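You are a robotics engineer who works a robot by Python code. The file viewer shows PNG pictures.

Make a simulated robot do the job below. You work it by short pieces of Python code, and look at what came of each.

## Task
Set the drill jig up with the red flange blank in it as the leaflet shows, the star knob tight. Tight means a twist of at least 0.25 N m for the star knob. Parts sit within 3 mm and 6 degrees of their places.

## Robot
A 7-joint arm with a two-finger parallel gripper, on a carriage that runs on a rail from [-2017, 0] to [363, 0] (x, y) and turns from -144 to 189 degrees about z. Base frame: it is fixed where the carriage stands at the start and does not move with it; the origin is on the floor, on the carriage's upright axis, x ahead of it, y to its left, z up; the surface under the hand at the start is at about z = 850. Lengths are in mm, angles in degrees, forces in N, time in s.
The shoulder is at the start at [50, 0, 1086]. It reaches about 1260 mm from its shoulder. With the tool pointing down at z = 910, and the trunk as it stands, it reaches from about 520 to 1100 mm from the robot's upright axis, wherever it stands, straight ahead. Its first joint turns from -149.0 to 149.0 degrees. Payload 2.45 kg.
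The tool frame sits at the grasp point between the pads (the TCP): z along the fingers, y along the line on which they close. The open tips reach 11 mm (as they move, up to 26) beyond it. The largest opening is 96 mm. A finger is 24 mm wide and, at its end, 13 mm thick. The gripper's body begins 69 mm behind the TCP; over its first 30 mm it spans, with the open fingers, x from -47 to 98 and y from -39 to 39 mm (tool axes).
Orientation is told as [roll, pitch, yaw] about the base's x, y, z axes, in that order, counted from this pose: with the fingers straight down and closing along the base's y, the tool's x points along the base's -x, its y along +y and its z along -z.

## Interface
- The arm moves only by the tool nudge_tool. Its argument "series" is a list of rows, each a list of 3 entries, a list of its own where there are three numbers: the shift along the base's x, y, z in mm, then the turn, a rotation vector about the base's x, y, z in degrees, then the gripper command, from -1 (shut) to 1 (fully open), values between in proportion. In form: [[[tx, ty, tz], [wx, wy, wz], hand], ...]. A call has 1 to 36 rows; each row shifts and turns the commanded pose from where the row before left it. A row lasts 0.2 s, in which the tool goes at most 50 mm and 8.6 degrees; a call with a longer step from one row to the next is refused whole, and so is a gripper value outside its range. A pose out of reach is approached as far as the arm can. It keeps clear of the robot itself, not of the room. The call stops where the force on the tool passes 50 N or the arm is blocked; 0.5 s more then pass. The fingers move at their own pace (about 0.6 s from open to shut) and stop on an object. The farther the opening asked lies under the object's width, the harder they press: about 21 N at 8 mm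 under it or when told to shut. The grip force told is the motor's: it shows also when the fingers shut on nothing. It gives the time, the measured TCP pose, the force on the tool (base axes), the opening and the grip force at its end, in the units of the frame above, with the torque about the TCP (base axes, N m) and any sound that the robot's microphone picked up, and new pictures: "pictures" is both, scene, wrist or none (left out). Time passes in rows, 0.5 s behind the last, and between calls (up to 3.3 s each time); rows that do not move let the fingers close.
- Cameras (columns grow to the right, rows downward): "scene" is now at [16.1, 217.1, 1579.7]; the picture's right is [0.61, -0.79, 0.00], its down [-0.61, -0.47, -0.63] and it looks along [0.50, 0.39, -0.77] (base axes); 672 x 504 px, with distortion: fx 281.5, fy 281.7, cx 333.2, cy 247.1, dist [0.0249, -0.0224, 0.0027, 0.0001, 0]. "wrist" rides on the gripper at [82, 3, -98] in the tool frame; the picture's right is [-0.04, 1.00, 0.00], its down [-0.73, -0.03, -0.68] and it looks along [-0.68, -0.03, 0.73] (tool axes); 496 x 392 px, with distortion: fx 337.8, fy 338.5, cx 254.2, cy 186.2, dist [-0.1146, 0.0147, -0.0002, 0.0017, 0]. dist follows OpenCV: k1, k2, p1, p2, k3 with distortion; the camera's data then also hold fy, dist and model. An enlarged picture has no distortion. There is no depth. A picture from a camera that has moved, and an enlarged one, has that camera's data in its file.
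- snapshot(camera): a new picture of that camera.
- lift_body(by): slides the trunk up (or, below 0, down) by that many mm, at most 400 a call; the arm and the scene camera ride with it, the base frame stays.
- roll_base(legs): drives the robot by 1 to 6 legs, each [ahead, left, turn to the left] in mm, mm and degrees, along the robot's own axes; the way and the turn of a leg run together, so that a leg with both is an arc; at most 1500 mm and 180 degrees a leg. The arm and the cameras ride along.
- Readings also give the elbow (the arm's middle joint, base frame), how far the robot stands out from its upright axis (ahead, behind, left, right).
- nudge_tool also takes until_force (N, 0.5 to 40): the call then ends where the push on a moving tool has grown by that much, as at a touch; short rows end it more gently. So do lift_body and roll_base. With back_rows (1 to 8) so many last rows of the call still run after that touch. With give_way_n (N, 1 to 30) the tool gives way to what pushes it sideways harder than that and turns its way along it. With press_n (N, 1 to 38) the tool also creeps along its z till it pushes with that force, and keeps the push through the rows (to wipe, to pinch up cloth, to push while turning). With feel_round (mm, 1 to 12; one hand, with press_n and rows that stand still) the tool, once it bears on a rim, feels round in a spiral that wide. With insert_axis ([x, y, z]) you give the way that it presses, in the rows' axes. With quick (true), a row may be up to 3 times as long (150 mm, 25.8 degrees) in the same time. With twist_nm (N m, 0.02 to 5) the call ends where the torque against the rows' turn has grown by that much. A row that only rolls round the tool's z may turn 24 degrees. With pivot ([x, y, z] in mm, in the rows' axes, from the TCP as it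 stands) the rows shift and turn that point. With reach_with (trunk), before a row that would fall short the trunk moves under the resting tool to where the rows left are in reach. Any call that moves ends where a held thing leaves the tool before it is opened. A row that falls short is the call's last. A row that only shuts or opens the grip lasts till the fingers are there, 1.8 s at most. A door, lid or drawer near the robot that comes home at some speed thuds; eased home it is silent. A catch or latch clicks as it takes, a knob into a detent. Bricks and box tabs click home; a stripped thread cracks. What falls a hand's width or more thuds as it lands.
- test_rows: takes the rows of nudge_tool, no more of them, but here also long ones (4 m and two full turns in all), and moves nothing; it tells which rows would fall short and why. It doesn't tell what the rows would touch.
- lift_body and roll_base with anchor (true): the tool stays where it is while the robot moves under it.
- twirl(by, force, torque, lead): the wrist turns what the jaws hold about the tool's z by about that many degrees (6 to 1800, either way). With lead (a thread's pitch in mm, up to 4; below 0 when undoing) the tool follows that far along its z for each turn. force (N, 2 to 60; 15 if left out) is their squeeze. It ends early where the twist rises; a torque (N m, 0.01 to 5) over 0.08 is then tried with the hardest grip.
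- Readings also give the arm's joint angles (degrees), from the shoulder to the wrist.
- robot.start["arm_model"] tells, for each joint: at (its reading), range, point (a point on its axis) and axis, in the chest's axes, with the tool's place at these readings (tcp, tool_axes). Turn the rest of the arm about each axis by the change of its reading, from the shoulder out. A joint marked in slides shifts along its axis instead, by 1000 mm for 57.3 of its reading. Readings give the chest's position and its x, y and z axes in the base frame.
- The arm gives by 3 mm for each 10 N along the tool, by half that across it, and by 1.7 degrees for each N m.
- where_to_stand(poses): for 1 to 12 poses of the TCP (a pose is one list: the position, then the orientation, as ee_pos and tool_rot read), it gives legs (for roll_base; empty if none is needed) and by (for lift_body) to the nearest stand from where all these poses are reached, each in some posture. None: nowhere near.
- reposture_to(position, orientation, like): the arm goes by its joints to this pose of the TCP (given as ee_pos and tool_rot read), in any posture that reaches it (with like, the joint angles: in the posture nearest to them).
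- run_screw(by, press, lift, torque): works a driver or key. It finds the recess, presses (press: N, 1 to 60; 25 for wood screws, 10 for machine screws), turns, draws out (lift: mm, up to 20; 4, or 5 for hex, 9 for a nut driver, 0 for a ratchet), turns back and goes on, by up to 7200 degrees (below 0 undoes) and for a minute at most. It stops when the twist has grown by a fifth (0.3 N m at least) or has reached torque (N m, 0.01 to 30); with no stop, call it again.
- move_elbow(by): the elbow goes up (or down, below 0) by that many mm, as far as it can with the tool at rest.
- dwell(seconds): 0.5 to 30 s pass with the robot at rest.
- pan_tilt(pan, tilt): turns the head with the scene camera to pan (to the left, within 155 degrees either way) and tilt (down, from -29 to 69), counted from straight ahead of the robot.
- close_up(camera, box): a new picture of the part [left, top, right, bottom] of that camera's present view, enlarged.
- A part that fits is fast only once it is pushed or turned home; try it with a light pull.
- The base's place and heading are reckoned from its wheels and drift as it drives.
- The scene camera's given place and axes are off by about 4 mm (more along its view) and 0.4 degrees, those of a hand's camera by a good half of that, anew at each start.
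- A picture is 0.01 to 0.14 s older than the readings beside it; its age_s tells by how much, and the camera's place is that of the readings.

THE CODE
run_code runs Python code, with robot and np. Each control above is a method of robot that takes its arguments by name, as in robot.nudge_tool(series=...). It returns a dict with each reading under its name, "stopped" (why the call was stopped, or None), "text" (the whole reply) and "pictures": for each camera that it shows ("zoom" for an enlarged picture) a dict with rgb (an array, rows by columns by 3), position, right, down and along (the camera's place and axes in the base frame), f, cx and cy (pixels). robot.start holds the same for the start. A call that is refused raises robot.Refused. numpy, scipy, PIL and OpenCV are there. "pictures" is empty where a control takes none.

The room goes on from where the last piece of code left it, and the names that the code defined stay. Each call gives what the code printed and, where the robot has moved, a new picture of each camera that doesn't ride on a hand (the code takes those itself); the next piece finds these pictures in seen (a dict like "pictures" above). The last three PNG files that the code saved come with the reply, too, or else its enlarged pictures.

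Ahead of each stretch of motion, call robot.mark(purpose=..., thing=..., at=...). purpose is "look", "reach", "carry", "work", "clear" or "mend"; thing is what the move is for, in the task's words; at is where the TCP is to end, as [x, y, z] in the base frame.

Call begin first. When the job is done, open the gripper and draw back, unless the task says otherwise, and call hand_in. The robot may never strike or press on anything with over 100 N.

Request:
begin()

```text
The code runs in /workdir/runs/start0.
t: 0.0
ee_pos: [599.8, 687.9, 1156.9]
tool_rot: [0.0, -0.1, 0.0]
contact_force: [0.6, -0.4, -0.1]
moment: [0.01, 0.02, 0.02]
opening: 96.1
finger_force: 0.1
joint angles: [-51.4, 108.1, 13.1, 13.7, 0.0, -108.1, 51.4]
elbow: [540.0, 613.3, 1342.0]
trunk travel left (down, up): [-591.0, 119.0]
robot x, y, heading: [-2.7, -0.3, 0.1]
stands out: [652.0, 2227.0, 758.0, 219.0]
chest position: [-0.3, 0.9, 1086.8]
chest axes: [[1.0, 0.0, 0.0], [0.0, 1.0, 0.0], [0.0, 0.0, 1.0]]
head pan, tilt: [37.6, 50.7]
at 0 s; pictures: scene
```

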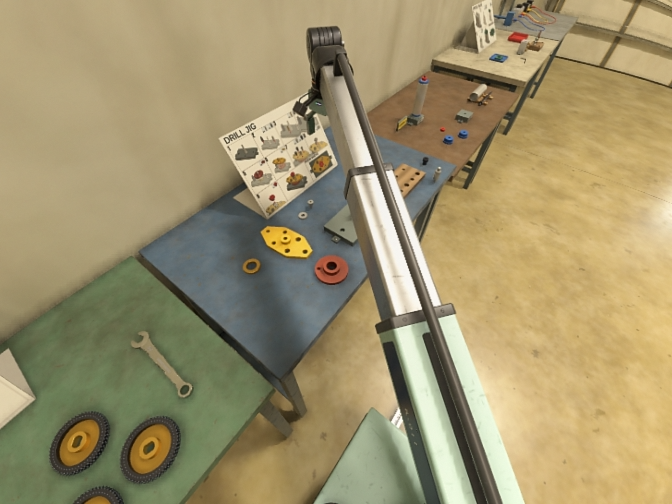

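```python
from PIL import Image
import json
print(robot.start.keys())
print(robot.start['arm_model'])
print(robot.start['text'])
def save(p,name):
    Image.fromarray(np.asarray(p['rgb']).astype(np.uint8)).save(name)
r=robot.close_up(camera='scene',box=[215,90,345,225]); print(r['text']); print({k:v for k,v in r['pictures']['zoom'].items() if k!='rgb'}, r['pictures']['zoom']['rgb'].shape); save(r['pictures']['zoom'],'a.png')
r=robot.close_up(camera='scene',box=[230,140,460,300]); save(r['pictures']['zoom'],'b.png')
r=robot.snapshot(camera='wrist'); save(r['pictures']['wrist'],'c.png');print({k:v for k,v in r['pictures']['wrist'].items() if k!='rgb'})
```

```text
dict_keys(['stopped', 'text', 't', 'ee_pos', 'tool_rot', 'contact_force', 'moment', 'opening', 'finger_force', 'joint angles', 'elbow', 'trunk travel left (down, up)', 'robot x, y, heading', 'stands out', 'chest position', 'chest axes', 'head pan, tilt', 'pictures', 'arm_model'])
{'at': [-51.37, 108.14, 13.09, 13.68, 0.0, -108.14, 51.37], 'range': [[-147.0, 147.0], [38.0, 138.0], [0.0, 17.0], [0.0, 17.0], [-164.0, 164.0], [-115.0, 115.0], [-172.0, 172.0]], 'point': [[50.0, 0.0, -130.0], [50.0, 0.0, 0.0], [387.3, 422.1, 177.0], [540.8, 614.3, 257.5], [540.8, 614.3, 257.5], [600.1, 688.5, 288.7], [600.1, 688.5, 223.7]], 'axis': [[0.0, 0.0, -1.0], [0.7812, -0.6242, 0.0], [0.5932, 0.7424, 0.3113], [0.5932, 0.7424, 0.3113], [0.5932, 0.7424, 0.3113], [0.7812, -0.6242, 0.0], [0.0, 0.0, -1.0]], 'slides': [False, False, True, True, False, False, False], 'tcp': [600.1, 688.5, 72.1], 'tool_axes': [[-1.0, 0.0, 0.0], [0.0, 1.0, 0.0], [0.0, 0.0, -1.0]]}
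t: 0.0
ee_pos: [599.8, 687.9, 1156.9]
tool_rot: [0.0, -0.1, 0.0]
contact_force: [0.6, -0.4, -0.1]
moment: [0.01, 0.02, 0.02]
opening: 96.1
finger_force: 0.1
joint angles: [-51.4, 108.1, 13.1, 13.7, 0.0, -108.1, 51.4]
elbow: [540.0, 613.3, 1342.0]
trunk travel left (down, up): [-591.0, 119.0]
robot x, y, heading: [-2.7, -0.3, 0.1]
stands out: [652.0, 2227.0, 758.0, 219.0]
chest position: [-0.3, 0.9, 1086.8]
chest axes: [[1.0, 0.0, 0.0], [0.0, 1.0, 0.0], [0.0, 0.0, 1.0]]
head pan, tilt: [37.6, 50.7]
3.75 times; it has an f, cx and cy of its own
{'position': array([  16.1,  217.1, 1579.7]), 'right': array([ 0.6104, -0.7921,  0.    ]), 'down': array([-0.6133, -0.4726, -0.6329]), 'along': array([ 0.5013,  0.3863, -0.7743]), 'f': 1057.0, 'cx': 534.9, 'cy': 588.5, 'age_s': 0.023} (506, 672, 3)
{'position': array([ 517.8,  692.9, 1255.6]), 'right': array([0.0403, 0.9992, 0.0011]), 'down': array([ 0.7343, -0.0303,  0.6782]), 'along': array([ 0.6777, -0.0265, -0.7348]), 'f': 337.8, 'cx': 254.2, 'cy': 186.2, 'fy': 338.5, 'dist': array([-0.1146,  0.0147, -0.0002,  0.0017,  0.    ]), 'model': 'radial', 'age_s': 0.05}
at 0 s; pictures: a.png, b.png, c.png
```

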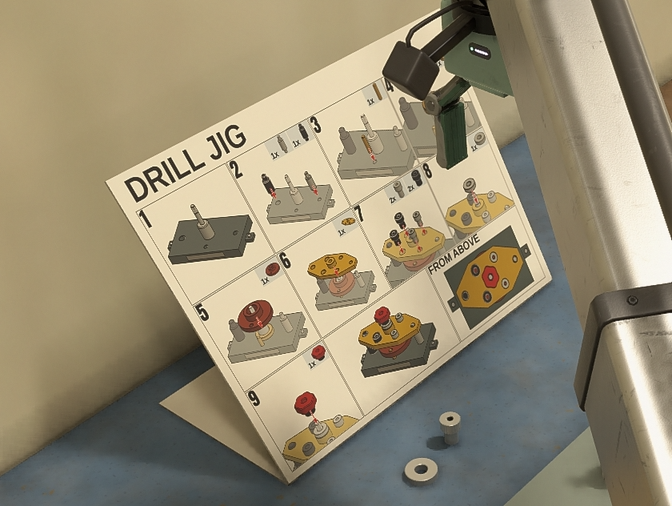

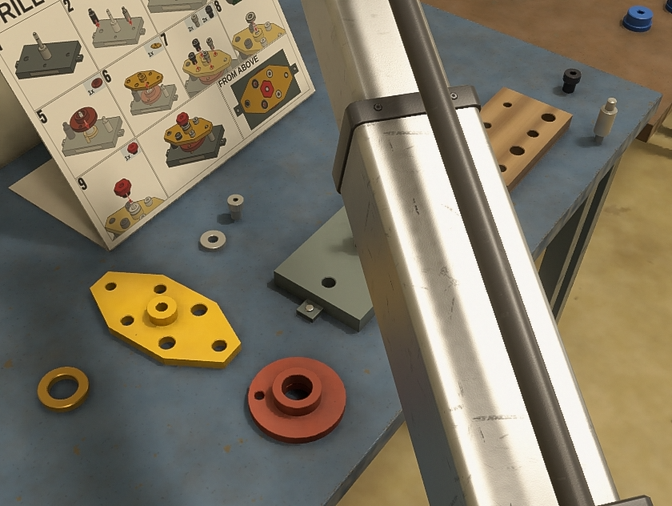

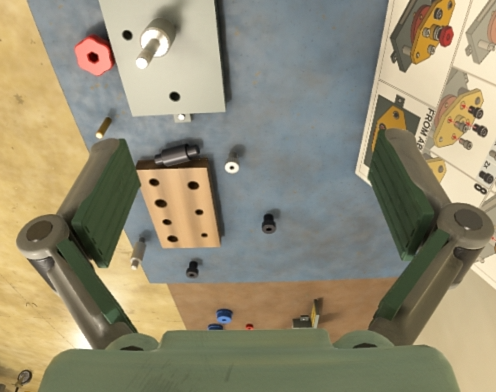

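```python
def zoom(cam,box,name=None):
    r=robot.close_up(camera=cam,box=box); p=r['pictures']['zoom']
    if name: save(p,name)
    return p
z=zoom('scene',[222,115,292,168],'a.png')
z=zoom('scene',[265,100,335,153],'b.png')
z=zoom('scene',[270,133,340,186],'c.png')
```

```text
at 0 s; pictures: a.png, b.png, c.png
```

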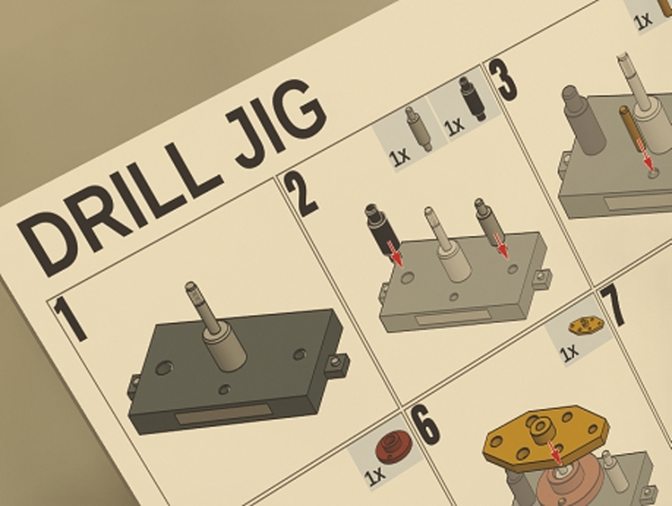

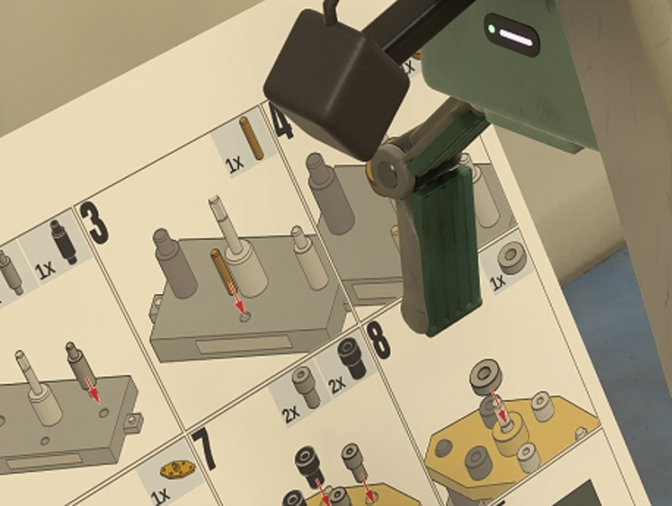

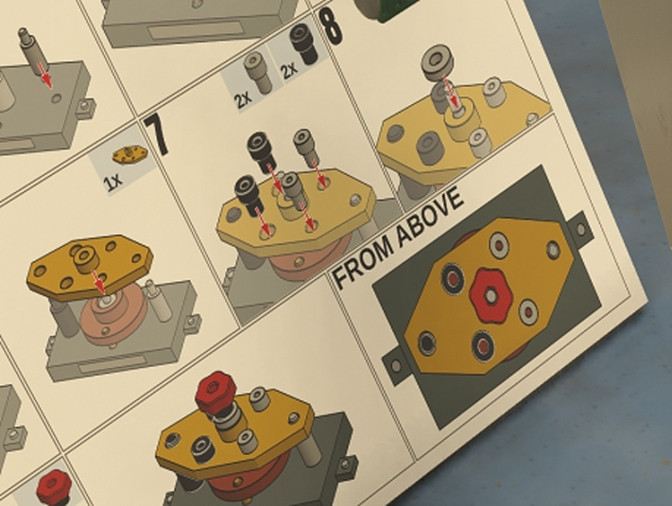

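```python
z=zoom('scene',[240,150,310,203],'a.png')
z=zoom('scene',[250,170,320,223],'b.png')
z=zoom('wrist',[60,0,300,180],'c.png')
```

```text
at 0 s; pictures: a.png, b.png, c.png
```

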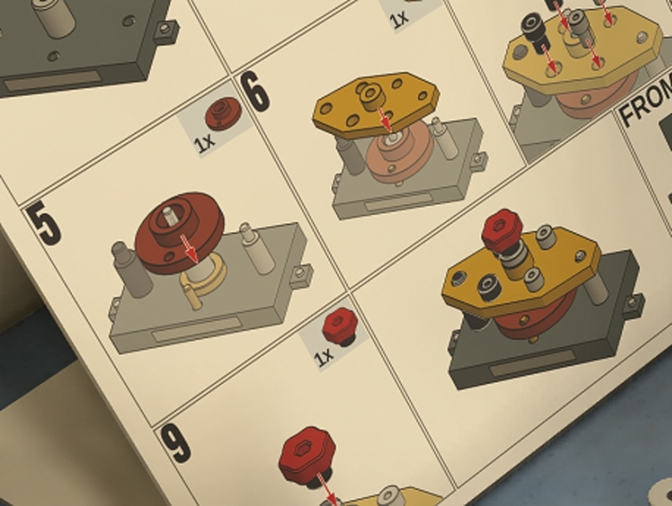

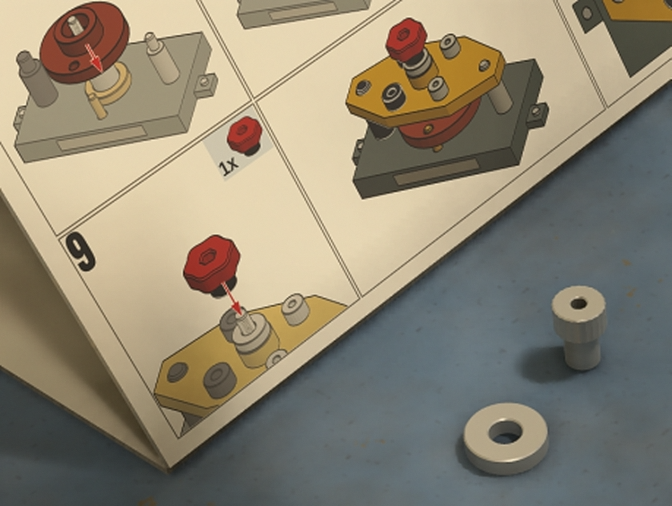

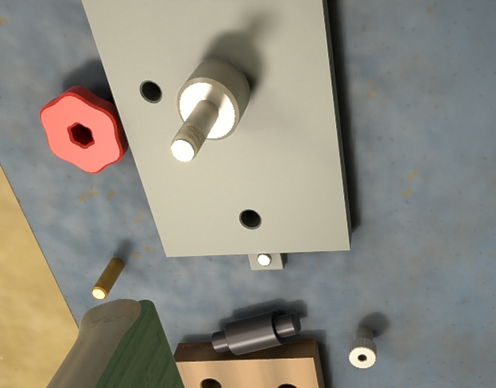

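```python
z=zoom('wrist',[90,125,310,290],'a.png')
z=zoom('scene',[385,145,455,198],'b.png')
z=zoom('wrist',[130,125,230,200],'c.png')
```

```text
at 0 s; pictures: a.png, b.png, c.png
```

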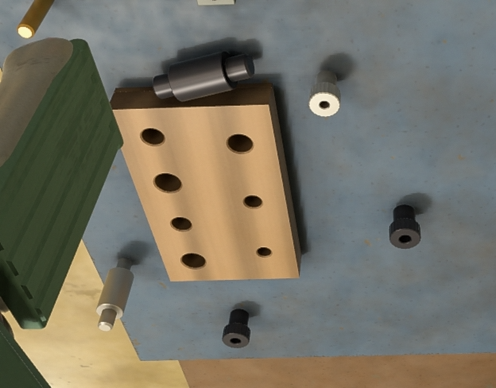

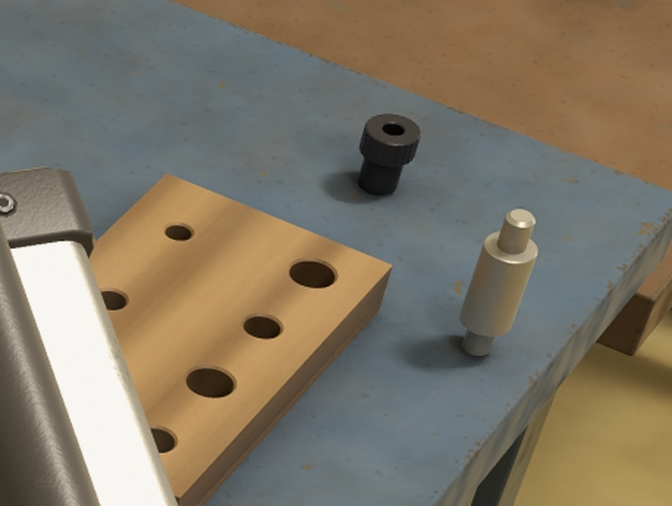

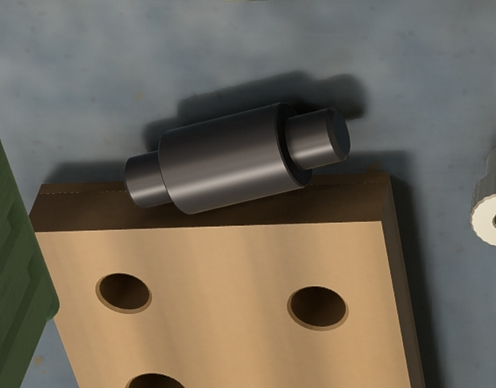

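```python
import time, cv2, pickle
from scipy.spatial.transform import Rotation as Rot
from scipy.optimize import least_squares
def ray(p,u,v):
    if 'dist' in p:
        K=np.array([[p['f'],0,p['cx']],[0,p.get('fy',p['f']),p['cy']],[0,0,1.]])
        x,y=cv2.undistortPoints(np.array([[[u,v]]],float),K,np.array(p['dist'],float))[0,0]
    else:
        x=(u-p['cx'])/p['f']; y=(v-p['cy'])/p['f']
    d=np.array(p['along'])+x*np.array(p['right'])+y*np.array(p['down'])
    return np.array(p['position'],float),d/np.linalg.norm(d)
def onz(p,u,v,z):
    o,d=ray(p,u,v); return o+d*(z-o[2])/d[2]
def proj(p,P):
    P=np.atleast_2d(np.array(P,float))-np.array(p['position'])
    M=np.linalg.inv(np.array([p['right'],p['down'],p['along']]).T)
    c=P@M.T
    x=c[:,0]/c[:,2]; y=c[:,1]/c[:,2]
    if 'dist' in p:
        k1,k2,p1,p2,k3=p['dist']; r2=x*x+y*y; s=1+k1*r2+k2*r2*r2
        x,y=x*s+2*p1*x*y+p2*(r2+2*x*x), y*s+p1*(r2+2*y*y)+2*p2*x*y
    return np.stack([p['cx']+p['f']*x,p['cy']+p.get('fy',p['f'])*y],1)
def tri(*obs):
    A=np.zeros((3,3));b=np.zeros(3);rs=[]
    for p,u,v in obs:
        o,d=ray(p,u,v); M=np.eye(3)-np.outer(d,d); A+=M; b+=M@o; rs.append((o,M))
    X=np.linalg.solve(A,b)
    return X,[round(float(np.linalg.norm(M@(X-o))),2) for o,M in rs]
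np.set_printoptions(precision=2,suppress=True,linewidth=160)
t0=time.time()
S0=robot.snapshot(camera='scene')['pictures']['scene']; W0=robot.snapshot(camera='wrist')['pictures']['wrist']
def zat(cam,u,v,k=6,name=None):
    W,H=(672,504) if cam=='scene' else (496,392)
    w,h=W/k,H/k
    l=min(max(u-w/2,0),W-w); t=min(max(v-h/2,0),H-h)
    return zoom(cam,[int(round(l)),int(round(t)),int(round(l+w)),int(round(t+h))],name)
Z={}
Z['s_rack']=zat('scene',420,172,8,'a.png')
Z['w_lp']=zat('wrist',165,255,5,'b.png')
Z['w_dp']=zat('wrist',177,158,6,'c.png')
print(time.time()-t0)
for k,p in Z.items(): print(k,{a:b for a,b in p.items() if a!='rgb'},p['rgb'].shape)
```

```text
3.986630916595459
s_rack {'position': array([  16.1,  217.1, 1579.7]), 'right': array([ 0.61, -0.79,  0.  ]), 'down': array([-0.61, -0.47, -0.63]), 'along': array([ 0.5 ,  0.39, -0.77]), 'f': 2229.8, 'cx': -349.5, 'cy': 846.9, 'age_s': 0.023} (506, 672, 3)
w_lp {'position': array([ 517.8,  692.9, 1255.6]), 'right': array([0.04, 1.  , 0.  ]), 'down': array([ 0.73, -0.03,  0.68]), 'along': array([ 0.68, -0.03, -0.73]), 'f': 1597.2, 'cx': 681.9, 'cy': -139.8, 'age_s': 0.05} (388, 496, 3)
w_dp {'position': array([ 517.8,  692.9, 1255.6]), 'right': array([0.04, 1.  , 0.  ]), 'down': array([ 0.73, -0.03,  0.68]), 'along': array([ 0.68, -0.03, -0.73]), 'f': 1952.3, 'cx': 701.2, 'cy': 359.7, 'age_s': 0.05} (388, 496, 3)
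at 0 s; pictures: a.png, b.png, c.png
```

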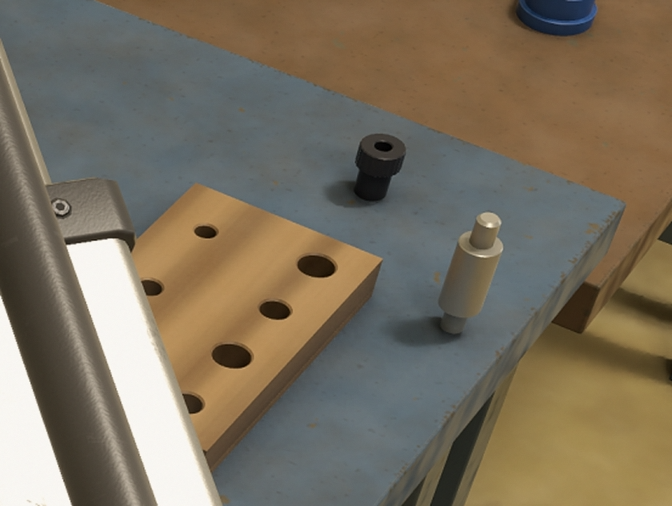

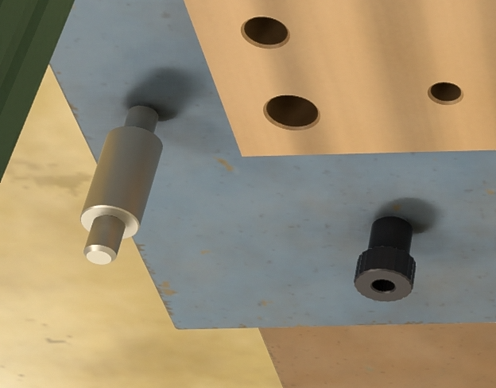

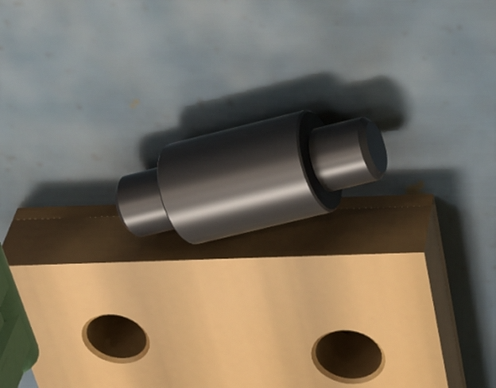

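```python
s,w=Z['s_rack'],Z['w_lp']
for n,a,b in [('lp top',(488,219),(99,256)),('bb top',(383.5,146.5),(383,286)),('rack corner',(383,259),(242,156)),('hole big',(317,266),(291,112)),('hole sm',(206,232),(445,94)),('hole mid',(275,310),(266,32)),('table corner',(625,203),(175,329))]:
    print(n,*tri((s,*a),(w,*b)))
Z['w_base']=zat('wrist',165,60,3,'a.png')
Z['s_base']=zat('scene',340,232,6,'b.png')
Z['s_plate']=zat('scene',278,246,6,'c.png')
```

```text
lp top [1009.13  460.93  925.1 ] [0.6, 0.6]
bb top [1090.07  546.44  889.07] [0.22, 0.22]
rack corner [1008.27  505.01  882.44] [0.55, 0.55]
hole big [982.44 529.27 882.33] [0.63, 0.63]
hole sm [972.95 588.23 883.09] [0.93, 0.93]
hole mid [937.84 529.59 881.68] [0.9, 0.9]
table corner [1168.32  432.35  859.05] [0.39, 0.39]
at 0 s; pictures: a.png, b.png, c.png
```

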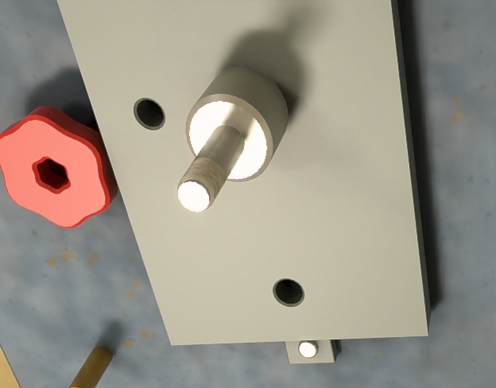

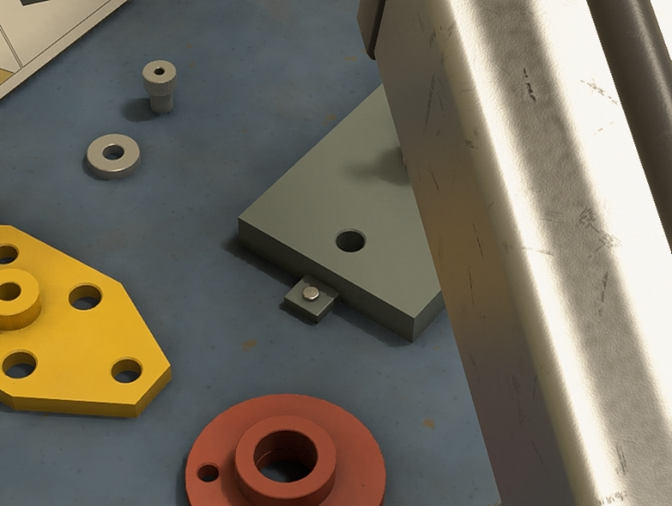

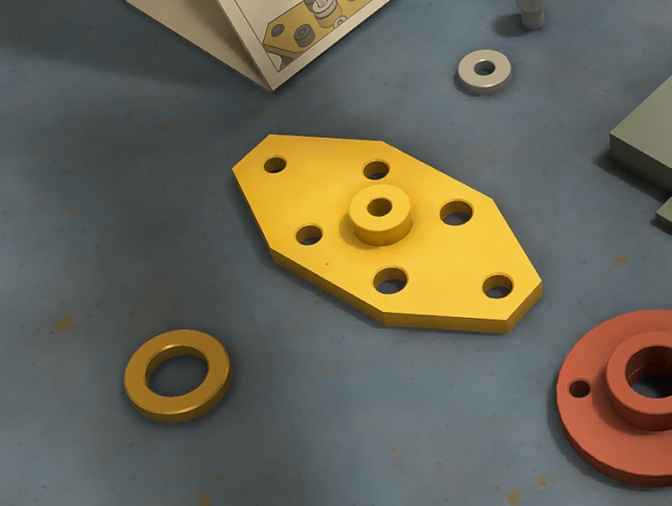

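```python
def topdown(ps,x0,x1,y0,y1,z,sc,name=None,grid=50):
    xs=np.arange(x0,x1,1/sc); ys=np.arange(y1,y0,-1/sc)
    X,Y=np.meshgrid(xs,ys); P=np.stack([X.ravel(),Y.ravel(),np.full(X.size,z)],1)
    out=np.zeros(X.shape+(3,),np.uint8)
    for p in ps:
        uv=proj(p,P).reshape(X.shape+(2,)).astype(np.float32)
        im=cv2.remap(np.asarray(p['rgb']).astype(np.uint8),uv[...,0],uv[...,1],cv2.INTER_CUBIC)
        H,W=p['rgb'].shape[:2]
        m=(uv[...,0]>1)&(uv[...,0]<W-2)&(uv[...,1]>1)&(uv[...,1]<H-2)&(((P-p['position'])@p['along']).reshape(X.shape)>0)
        out[m]=im[m]
    if grid:
        for x in np.arange(np.ceil(x0/grid)*grid,x1,grid):
            u=int(round((x-x0)*sc)); cv2.line(out,(u,0),(u,8),(255,255,255),1); cv2.putText(out,str(int(x)),(u+2,20),0,0.35,(255,255,255),1)
            for y in np.arange(np.ceil(y0/grid)*grid,y1,grid):
                v=int(round((y1-y)*sc)); cv2.drawMarker(out,(u,v),(255,255,255),cv2.MARKER_CROSS,4,1)
        for y in np.arange(np.ceil(y0/grid)*grid,y1,grid):
            v=int(round((y1-y)*sc)); cv2.putText(out,str(int(y)),(2,v+4),0,0.35,(255,255,255),1)
    if name: Image.fromarray(out).save(name)
    return out
Z['s_all']=zoom('scene',[220,110,460,290])
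topdown([S0,Z['s_all'],Z['s_plate'],Z['s_base'],Z['s_rack']],250,1200,380,950,852,1.1,'a.png')
topdown([W0,Z['w_base'],Z['w_dp'],Z['w_lp']],550,1200,380,950,852,1.4,'b.png')
w=Z['w_dp']
for n,a in [('left end',(130,207)),('right end',(372,148))]: print(n,onz(w,*a,863))
w=Z['w_base']
for n,a in [('hole+x',(288.5,292)),('pinhole',(149,113)),('c1',(171,345)),('c2',(428,335))]: print(n,onz(w,*a,872))
s=Z['s_base']
for n,a in [('hole-x',(350,240)),('c3',(238,219)),('c4',(415,319))]: print(n,onz(s,*a,872))
```

```text
left end [820.89 535.26 863.  ]
right end [804.91 599.81 863.  ]
hole+x [714.41 585.3  872.  ]
pinhole [634.21 545.13 872.  ]
c1 [739.73 523.12 872.  ]
c2 [739.37 647.37 872.  ]
hole-x [553.49 591.91 872.  ]
c3 [527.38 652.7  872.  ]
c4 [527.92 528.82 872.  ]
at 0 s; pictures: a.png, b.png
```

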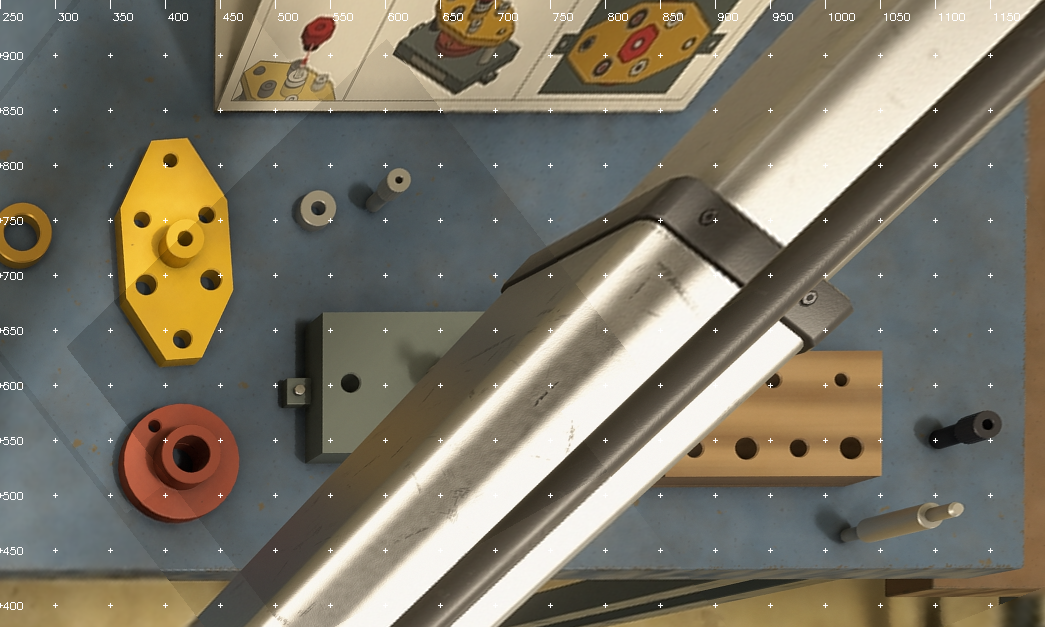

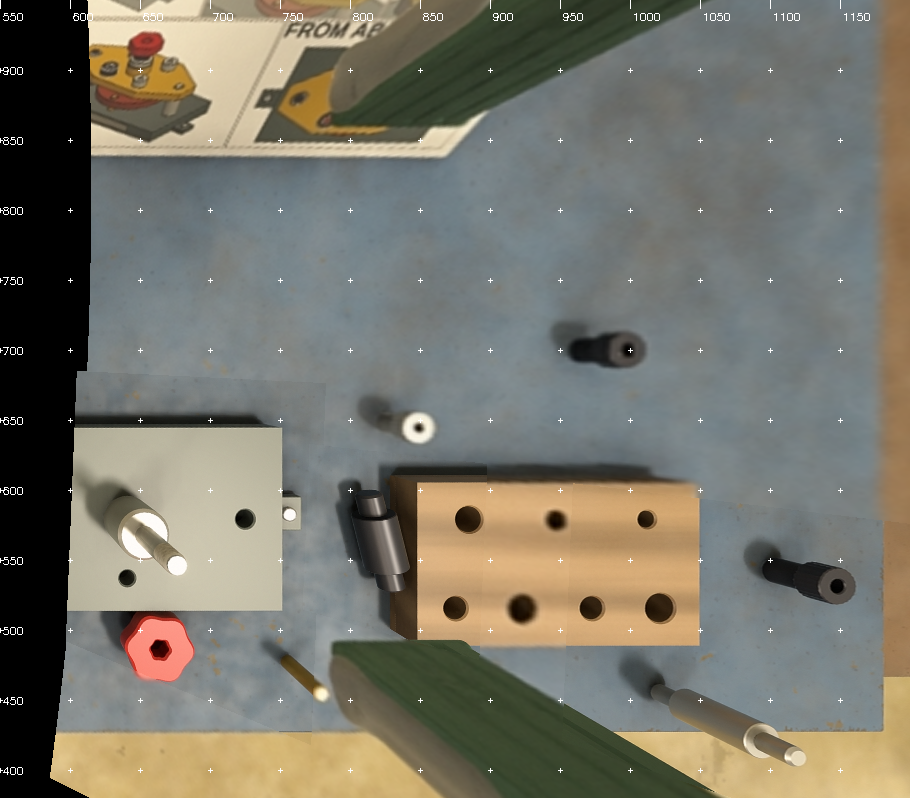

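```python
from scipy.ndimage import map_coordinates, gaussian_filter
def unit(v): v=np.array(v,float); return v/np.linalg.norm(v)
def basis(a):
    a=unit(a); e=np.cross(a,[0,1,0.]) if abs(a[1])<0.8 else np.cross(a,[0,0,1.]); e=unit(e); return e,np.cross(a,e)
def circ(c,r,a=(0,0,1),n=48):
    e,f=basis(a); t=np.linspace(0,2*np.pi,n,endpoint=False)[:,None]
    return np.array(c,float)+r*(np.cos(t)*e+np.sin(t)*f), -np.sin(t)*e+np.cos(t)*f
def seg(A,B,n=12,m=0.08):
    A=np.array(A,float);B=np.array(B,float); t=np.linspace(m,1-m,n)[:,None]
    return A+t*(B-A), np.tile(unit(B-A),(n,1))
def sil(c,a,r,h0,h1,eye,n=10):
    a=unit(a); c=np.array(c,float); d=np.array(eye)-c; d=d-a*(d@a); D=np.linalg.norm(d); d/=D; e=np.cross(a,d)
    k=min(r/D,0.99); out=[]
    for s in (1,-1):
        q=c+r*(k*d+s*np.sqrt(1-k*k)*e); out.append(seg(q+a*h0,q+a*h1,n))
    return out
def cat(L): return np.vstack([l[0] for l in L]),np.vstack([l[1] for l in L])
def visible(P,eye,cyls,eps=0.15):
    d=np.array(eye)-P; d/=np.linalg.norm(d,axis=1)[:,None]
    Q=P[:,None,:]+d[:,None,:]*np.arange(0.4,110,0.5)[None,:,None]
    hit=np.zeros(len(P),bool)
    for cy in cyls:
        c,a,r,h0,h1=cy[:5]; ri=cy[5] if len(cy)>5 else -1
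        a=unit(a); q=Q-np.array(c); h=q@a; rr=np.linalg.norm(q-h[...,None]*a,axis=2)
        hit|=((h>h0+eps)&(h<h1-eps)&(rr<r-eps)&(rr>ri+eps)).any(1)
    return ~hit
def snap(p,P,T,rng,minc=3.0):
    if '_g' not in p: p['_g']=[gaussian_filter(np.sqrt(np.asarray(p['rgb'])[...,c].astype(float)+8)*16,0.9) for c in range(3)]
    uv=proj(p,P); t=proj(p,P+0.05*T)-uv; t/=np.linalg.norm(t,axis=1)[:,None]+1e-12; n=np.stack([-t[:,1],t[:,0]],1)
    s=np.arange(-rng-1,rng+1.01,0.25); g=0
    for c in range(3):
        v=0
        for o in (-1.5,0,1.5):
            q=uv[:,None,:]+n[:,None,:]*s[None,:,None]+o*t[:,None,:]
            v=v+map_coordinates(p['_g'][c],[q[...,1],q[...,0]],order=1,mode='nearest')/3
        g=g+(v[:,4:]-v[:,:-4])**2
    g=np.sqrt(g); s=s[2:-2]; gw=g*np.exp(-0.5*(s/(1.2*rng))**2); i=gw.argmax(1)
    H,W=p['rgb'].shape[:2]
    ok=(g[np.arange(len(i)),i]>minc)&(i>0)&(i<len(s)-1)&(uv[:,0]>3)&(uv[:,0]<W-4)&(uv[:,1]>3)&(uv[:,1]<H-4)
    win=np.abs(s[None,:]-s[i][:,None])<=1.01; ww=np.clip(g-0.6*g[np.arange(len(i)),i][:,None],0,None)*win
    so=(ww*s).sum(1)/(ww.sum(1)+1e-9)
    return uv+n*so[:,None],n,ok
def draw(p,P,k=2,col=(0,255,0),extra=None):
    im=cv2.resize(np.asarray(p['rgb']).astype(np.uint8),None,fx=k,fy=k,interpolation=cv2.INTER_CUBIC)
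    for u,v in proj(p,P): 
        if abs(u)<5000 and abs(v)<5000: cv2.circle(im,(int(round((u+.5)*k-.5)),int(round((v+.5)*k-.5))),1,col,-1)
    return im
def sheet(ims,name,cols=2):
    h=max(i.shape[0] for i in ims); w=max(i.shape[1] for i in ims); cols=min(cols,len(ims)); rows=-(-len(ims)//cols)
    o=np.zeros((h*rows,w*cols,3),np.uint8)
    for j,i in enumerate(ims): o[j//cols*h:j//cols*h+i.shape[0],j%cols*w:j%cols*w+i.shape[1]]=np.asarray(i)
    Image.fromarray(o).save(name)
def fit(model,x0,pics,rngs=(8,5,3,2),free=None,name=None,k=2,mask=None,quiet=False):
    x=np.array(x0,float); free=list(range(len(x))) if free is None else list(free)
    for rng in rngs:
        D=[]
        for p in pics:
            P,T,cy=model(x,p['position']); vis=visible(P,p['position'],cy) if cy else np.ones(len(P),bool)
            if mask: vis&=mask(p,P)
            q,n,ok=snap(p,P,T,rng); D.append((p,q,n,ok&vis,vis))
        def res(y):
            xx=x.copy(); xx[free]=y; o=[]
            for p,q,n,ok,vis in D:
                P=model(xx,p['position'])[0]; o.append((((proj(p,P)-q)*n).sum(1))[ok])
            return np.concatenate(o+[0.01*(y-x[free])])
        r=least_squares(res,x[free],loss='cauchy',f_scale=max(0.5,rng/5)); x[free]=r.x
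    if not quiet: print('fit',x,'n',len(r.fun),'med',round(float(np.median(np.abs(r.fun))),2))
    if name: sheet([draw(p,model(x,p['position'])[0][vis],k) for p,q,n,ok,vis in D],name)
    return x
def lathe(c,a,secs,eye,extra=()):
    # secs: (r,h0,h1,ch0,ch1)
    a=unit(a); c=np.array(c,float); L=[];cy=[]
    for r,h0,h1,c0,c1 in secs:
        L+=sil(c,a,r,h0+c0,h1-c1,eye); L+=[circ(c+a*(h0+c0),r,a),circ(c+a*(h1-c1),r,a)]
        cy.append((c,a,r,h0+c0,h1-c1))
        if c0: L.append(circ(c+a*h0,r-c0,a)); cy.append((c,a,r-c0,h0,h1-c1))
        if c1: L.append(circ(c+a*h1,r-c1,a)); cy.append((c,a,r-c1,h0+c0,h1))
    for r,h in extra: L.append(circ(c+a*h,r,a))
    return (*cat(L),cy)
def m_dp(x,eye):
    cx,cy,cz,az,R,Lb,r1,l1,r2,l2=x; a=[np.cos(np.radians(az)),np.sin(np.radians(az)),0]
    return lathe([cx,cy,cz],a,[(R,-Lb/2,Lb/2,0,0),(r1,-Lb/2-l1,-Lb/2,1.2,0),(r2,Lb/2,Lb/2+l2,0,1.2)],eye)
xdp=fit(m_dp,[808.5,569,869,104,12.5,40,8,14,8,14],[Z['w_dp']],rngs=(12,8,5,3,2),free=[0,1,3,4,5,6,7,8,9],name='a.png')
def m_lp(x,eye):
    cx,cy,cz,R,Lb,r1,l1,r2,l2=x
    return lathe([cx,cy,cz],[0,0,1],[(R,l1,l1+Lb,0,0),(r1,0,l1,1.2,0),(r2,l1+Lb,l1+Lb+l2,0,1.2)],eye)
xlp=fit(m_lp,[1009,461,857,11,40,6,14,6,14],[Z['w_lp']],rngs=(12,8,5,3,2),free=[0,1,3,4,5,6,7,8],name='b.png')
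xlp2=fit(m_lp,[1009,461,857,11,40,6,14,6,14],[Z['s_rack']],rngs=(8,5,3,2),free=[0,1,3,4,5,6,7,8],name='c.png')
```

```text
fit [808.07 570.28 869.   104.04  12.92  37.5    7.88  15.1    7.95  14.13] n 261 med 0.3
fit [1012.76  459.35  857.     10.65   37.13    5.79   14.95    5.74   14.7 ] n 284 med 0.31
fit [1011.42  461.29  857.     10.88   36.92    5.86   14.87    5.82   15.03] n 278 med 0.25
at 0 s; pictures: a.png, b.png, c.png
```

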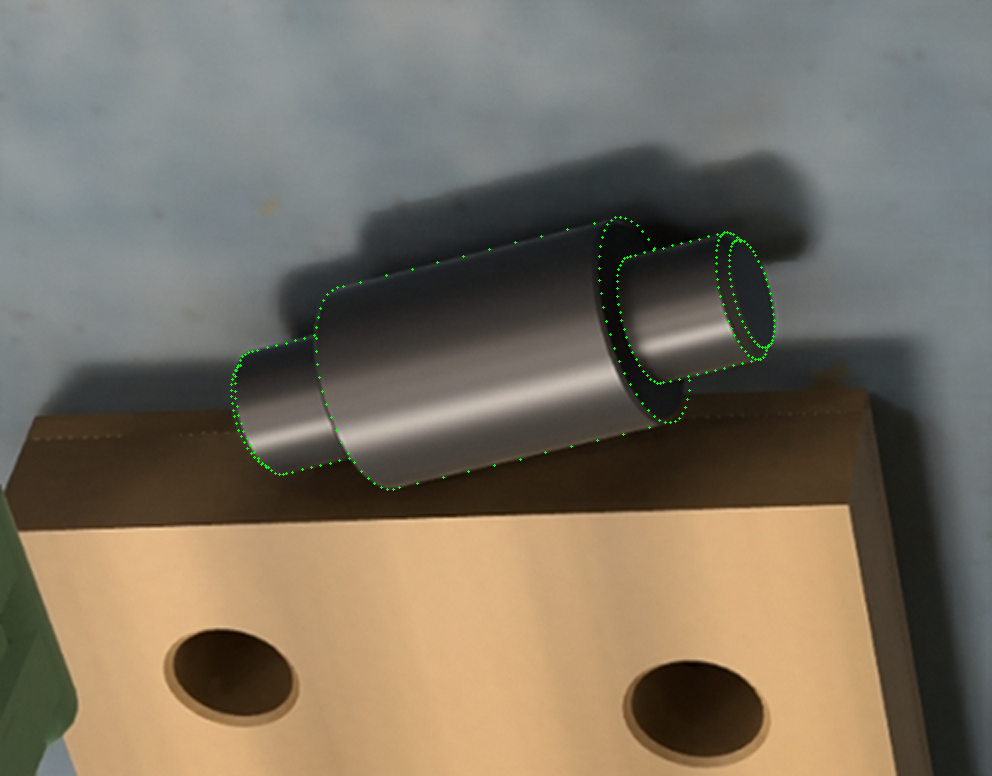

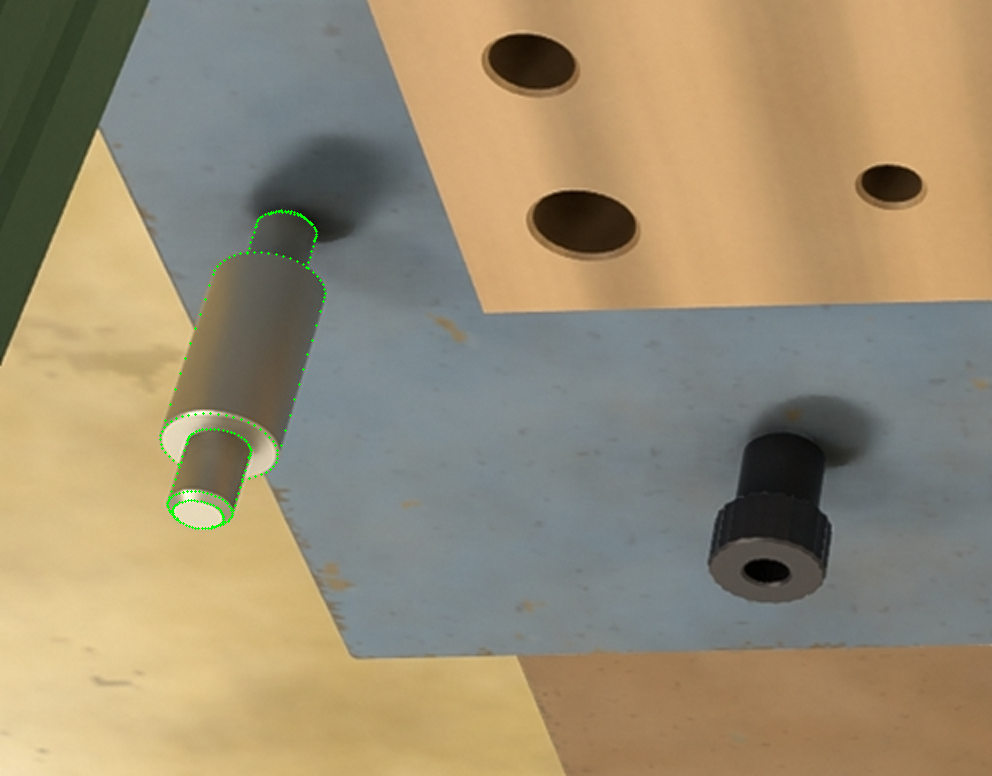

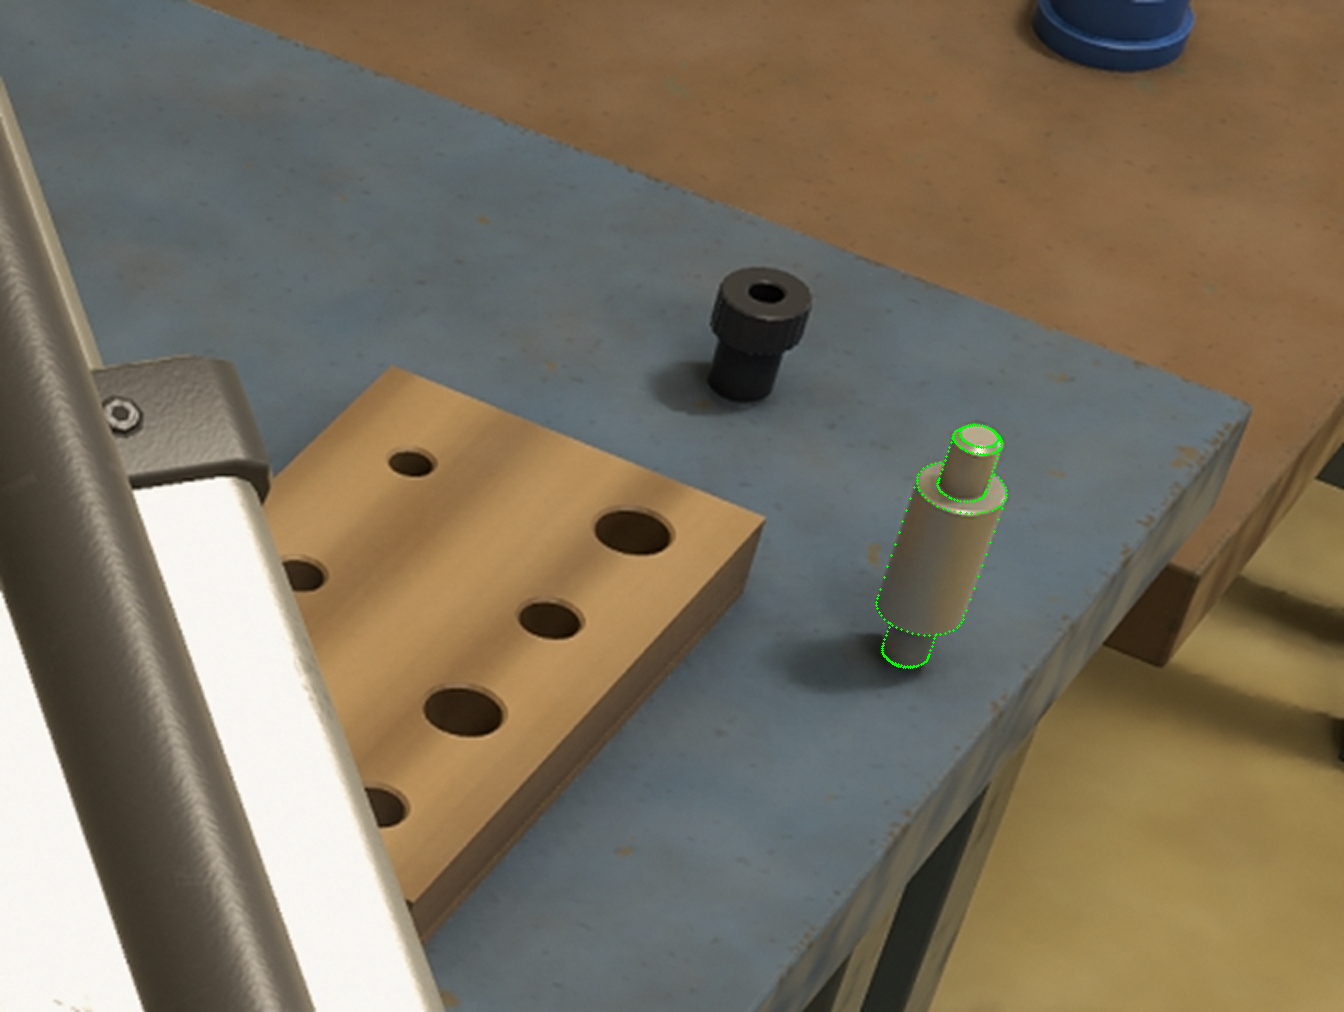

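```python
Z['w_pin']=zat('wrist',104,125,6); Z['w_knob']=zat('wrist',97,52,6); Z['w_stud']=zat('wrist',152,42,6); Z['w_lb']=zat('wrist',232,165,6); Z['w_bb']=zat('wrist',269,224,6); Z['w_hole']=zat('wrist',178,100,6)
sheet([Z[k]['rgb'] for k in ['w_pin','w_knob','w_stud','w_lb','w_bb','w_hole']],'a.png',3)
w=Z['w_dp']
print('rack bottom',onz(w,17.5,207.5,850),onz(w,432,194.5,850))
for z in (870,872,874,876,878): print(z,onz(w,424.5,252,z))
xdp=fit(m_dp,[812.5,568.5,863,104,13,38,8,15,8,15],[w],free=[0,1,3,4,5,6,7,8,9])
Z['s_fl']=zat('scene',331,269,6,'b.png')
Z['s_ring']=zat('scene',252,266,6)
Z['s_wash']=zat('scene',306,210,6)
z=zoom('wrist',[350,0,496,190],'c.png')
```

```text
rack bottom [829.87 500.38 850.  ] [830.06 610.12 850.  ]
870 [833.06 609.8  870.  ]
872 [831.43 610.23 872.  ]
874 [829.79 610.67 874.  ]
876 [828.16 611.1  876.  ]
878 [826.52 611.53 878.  ]
fit [812.58 568.38 863.   104.04  13.12  38.08   8.    15.32   8.08  14.33] n 260 med 0.3
at 0 s; pictures: a.png, b.png, c.png
```

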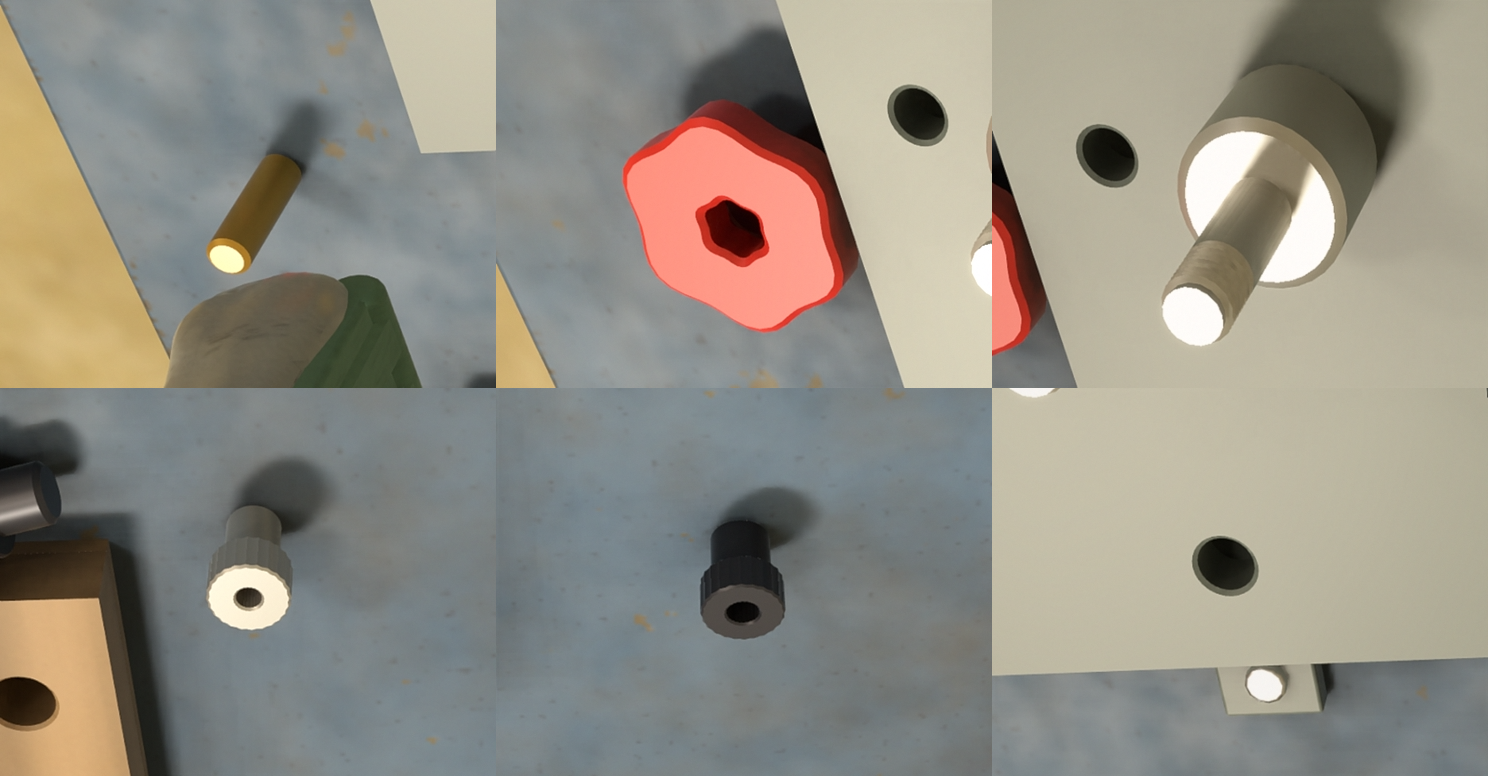

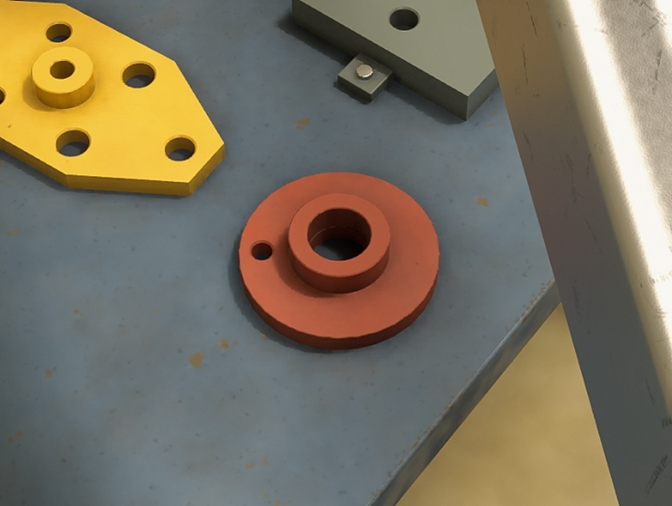

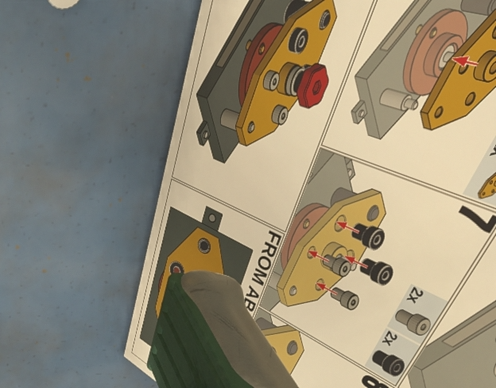

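```python
LOG=[]
robot.mark(purpose='reach',thing='light pillar',at=[1020,455,912])
r=robot.roll_base(legs=[[220,0,0]]); print(r['text']); LOG.append(r)
W1=robot.snapshot(camera='wrist')['pictures']['wrist']; save(W1,'a.png'); print({k:v for k,v in W1.items() if k!='rgb'})
```

```text
t: 1.9
ee_pos: [814.7, 691.2, 1158.0]
tool_rot: [0.1, 0.0, 0.2]
contact_force: [-0.1, 0.0, -0.4]
moment: [0.0, 0.01, -0.01]
opening: 96.1
finger_force: 0.1
joint angles: [-51.4, 108.1, 13.1, 13.7, 0.0, -108.1, 51.4]
elbow: [754.9, 617.2, 1341.6]
trunk travel left (down, up): [-591.0, 119.0]
robot x, y, heading: [214.7, 0.2, 0.2]
stands out: [652.0, 2443.0, 758.0, 219.0]
chest position: [216.0, 0.7, 1086.4]
chest axes: [[1.0, 0.004, -0.0001], [-0.004, 1.0, 0.0], [0.0001, 0.0, 1.0]]
head pan, tilt: [37.6, 50.7]
{'position': array([ 731.1,  694.4, 1256.5]), 'right': array([0.04, 1.  , 0.  ]), 'down': array([ 0.73, -0.03,  0.68]), 'along': array([ 0.68, -0.02, -0.73]), 'f': 337.8, 'cx': 254.2, 'cy': 186.2, 'fy': 338.5, 'dist': array([-0.11,  0.01, -0.  ,  0.  ,  0.  ]), 'model': 'radial', 'age_s': 0.05}
at 2 s; pictures: scene, a.png
```

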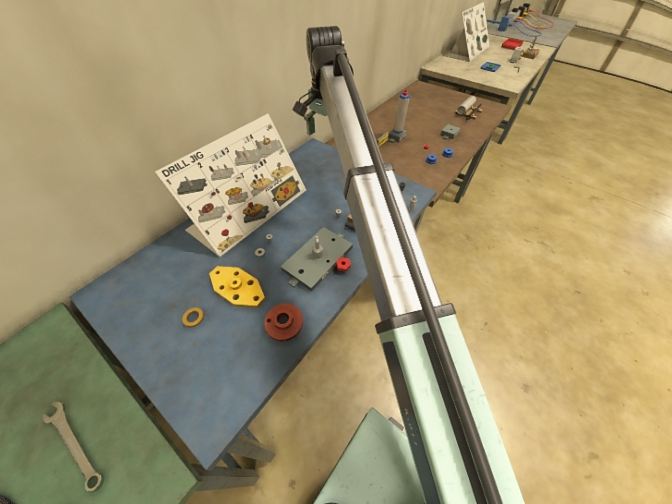

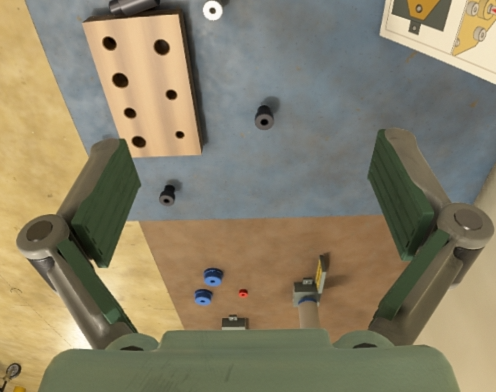

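```python
S1=seen['scene']; print({k:v for k,v in S1.items() if k!='rgb'})
zoom('scene',[222,118,302,178],'a.png')
Z['s1_base']=zat('scene',318,258,6,'b.png')
Z['s1_plate']=zat('scene',237,286,6); Z['s1_fl']=zat('scene',284,321,6); Z['s1_ring']=zat('scene',193,317,6); Z['s1_wash']=zat('scene',264,245,6); Z['s1_lp']=zat('scene',410,198,6); Z['s1_lb']=zat('scene',338,215,6)
Z['w1_dp']=zat('wrist',135,20,5); Z['w1_bb']=zat('wrist',265,117,6); Z['w1_bb2']=zat('wrist',168,195,6); Z['w1_lb']=zat('wrist',212,20,6); Z['w1_rack']=zat('wrist',150,125,4)
Z['w_fL']=zat('wrist',105,200,3); Z['w_fR']=zat('wrist',405,190,3)
sheet([Z[k]['rgb'] for k in ['w1_dp','w1_rack','w_fL','w_fR']],'c.png')
```

```text
{'position': array([ 231.6,  217.4, 1579.7]), 'right': array([ 0.61, -0.79, -0.  ]), 'down': array([-0.61, -0.48, -0.63]), 'along': array([ 0.5 ,  0.39, -0.77]), 'f': 281.5, 'cx': 333.2, 'cy': 247.1, 'fy': 281.7, 'dist': array([ 0.02, -0.02,  0.  ,  0.  ,  0.  ]), 'model': 'radial', 'age_s': 0.023}
at 2 s; pictures: a.png, b.png, c.png
```

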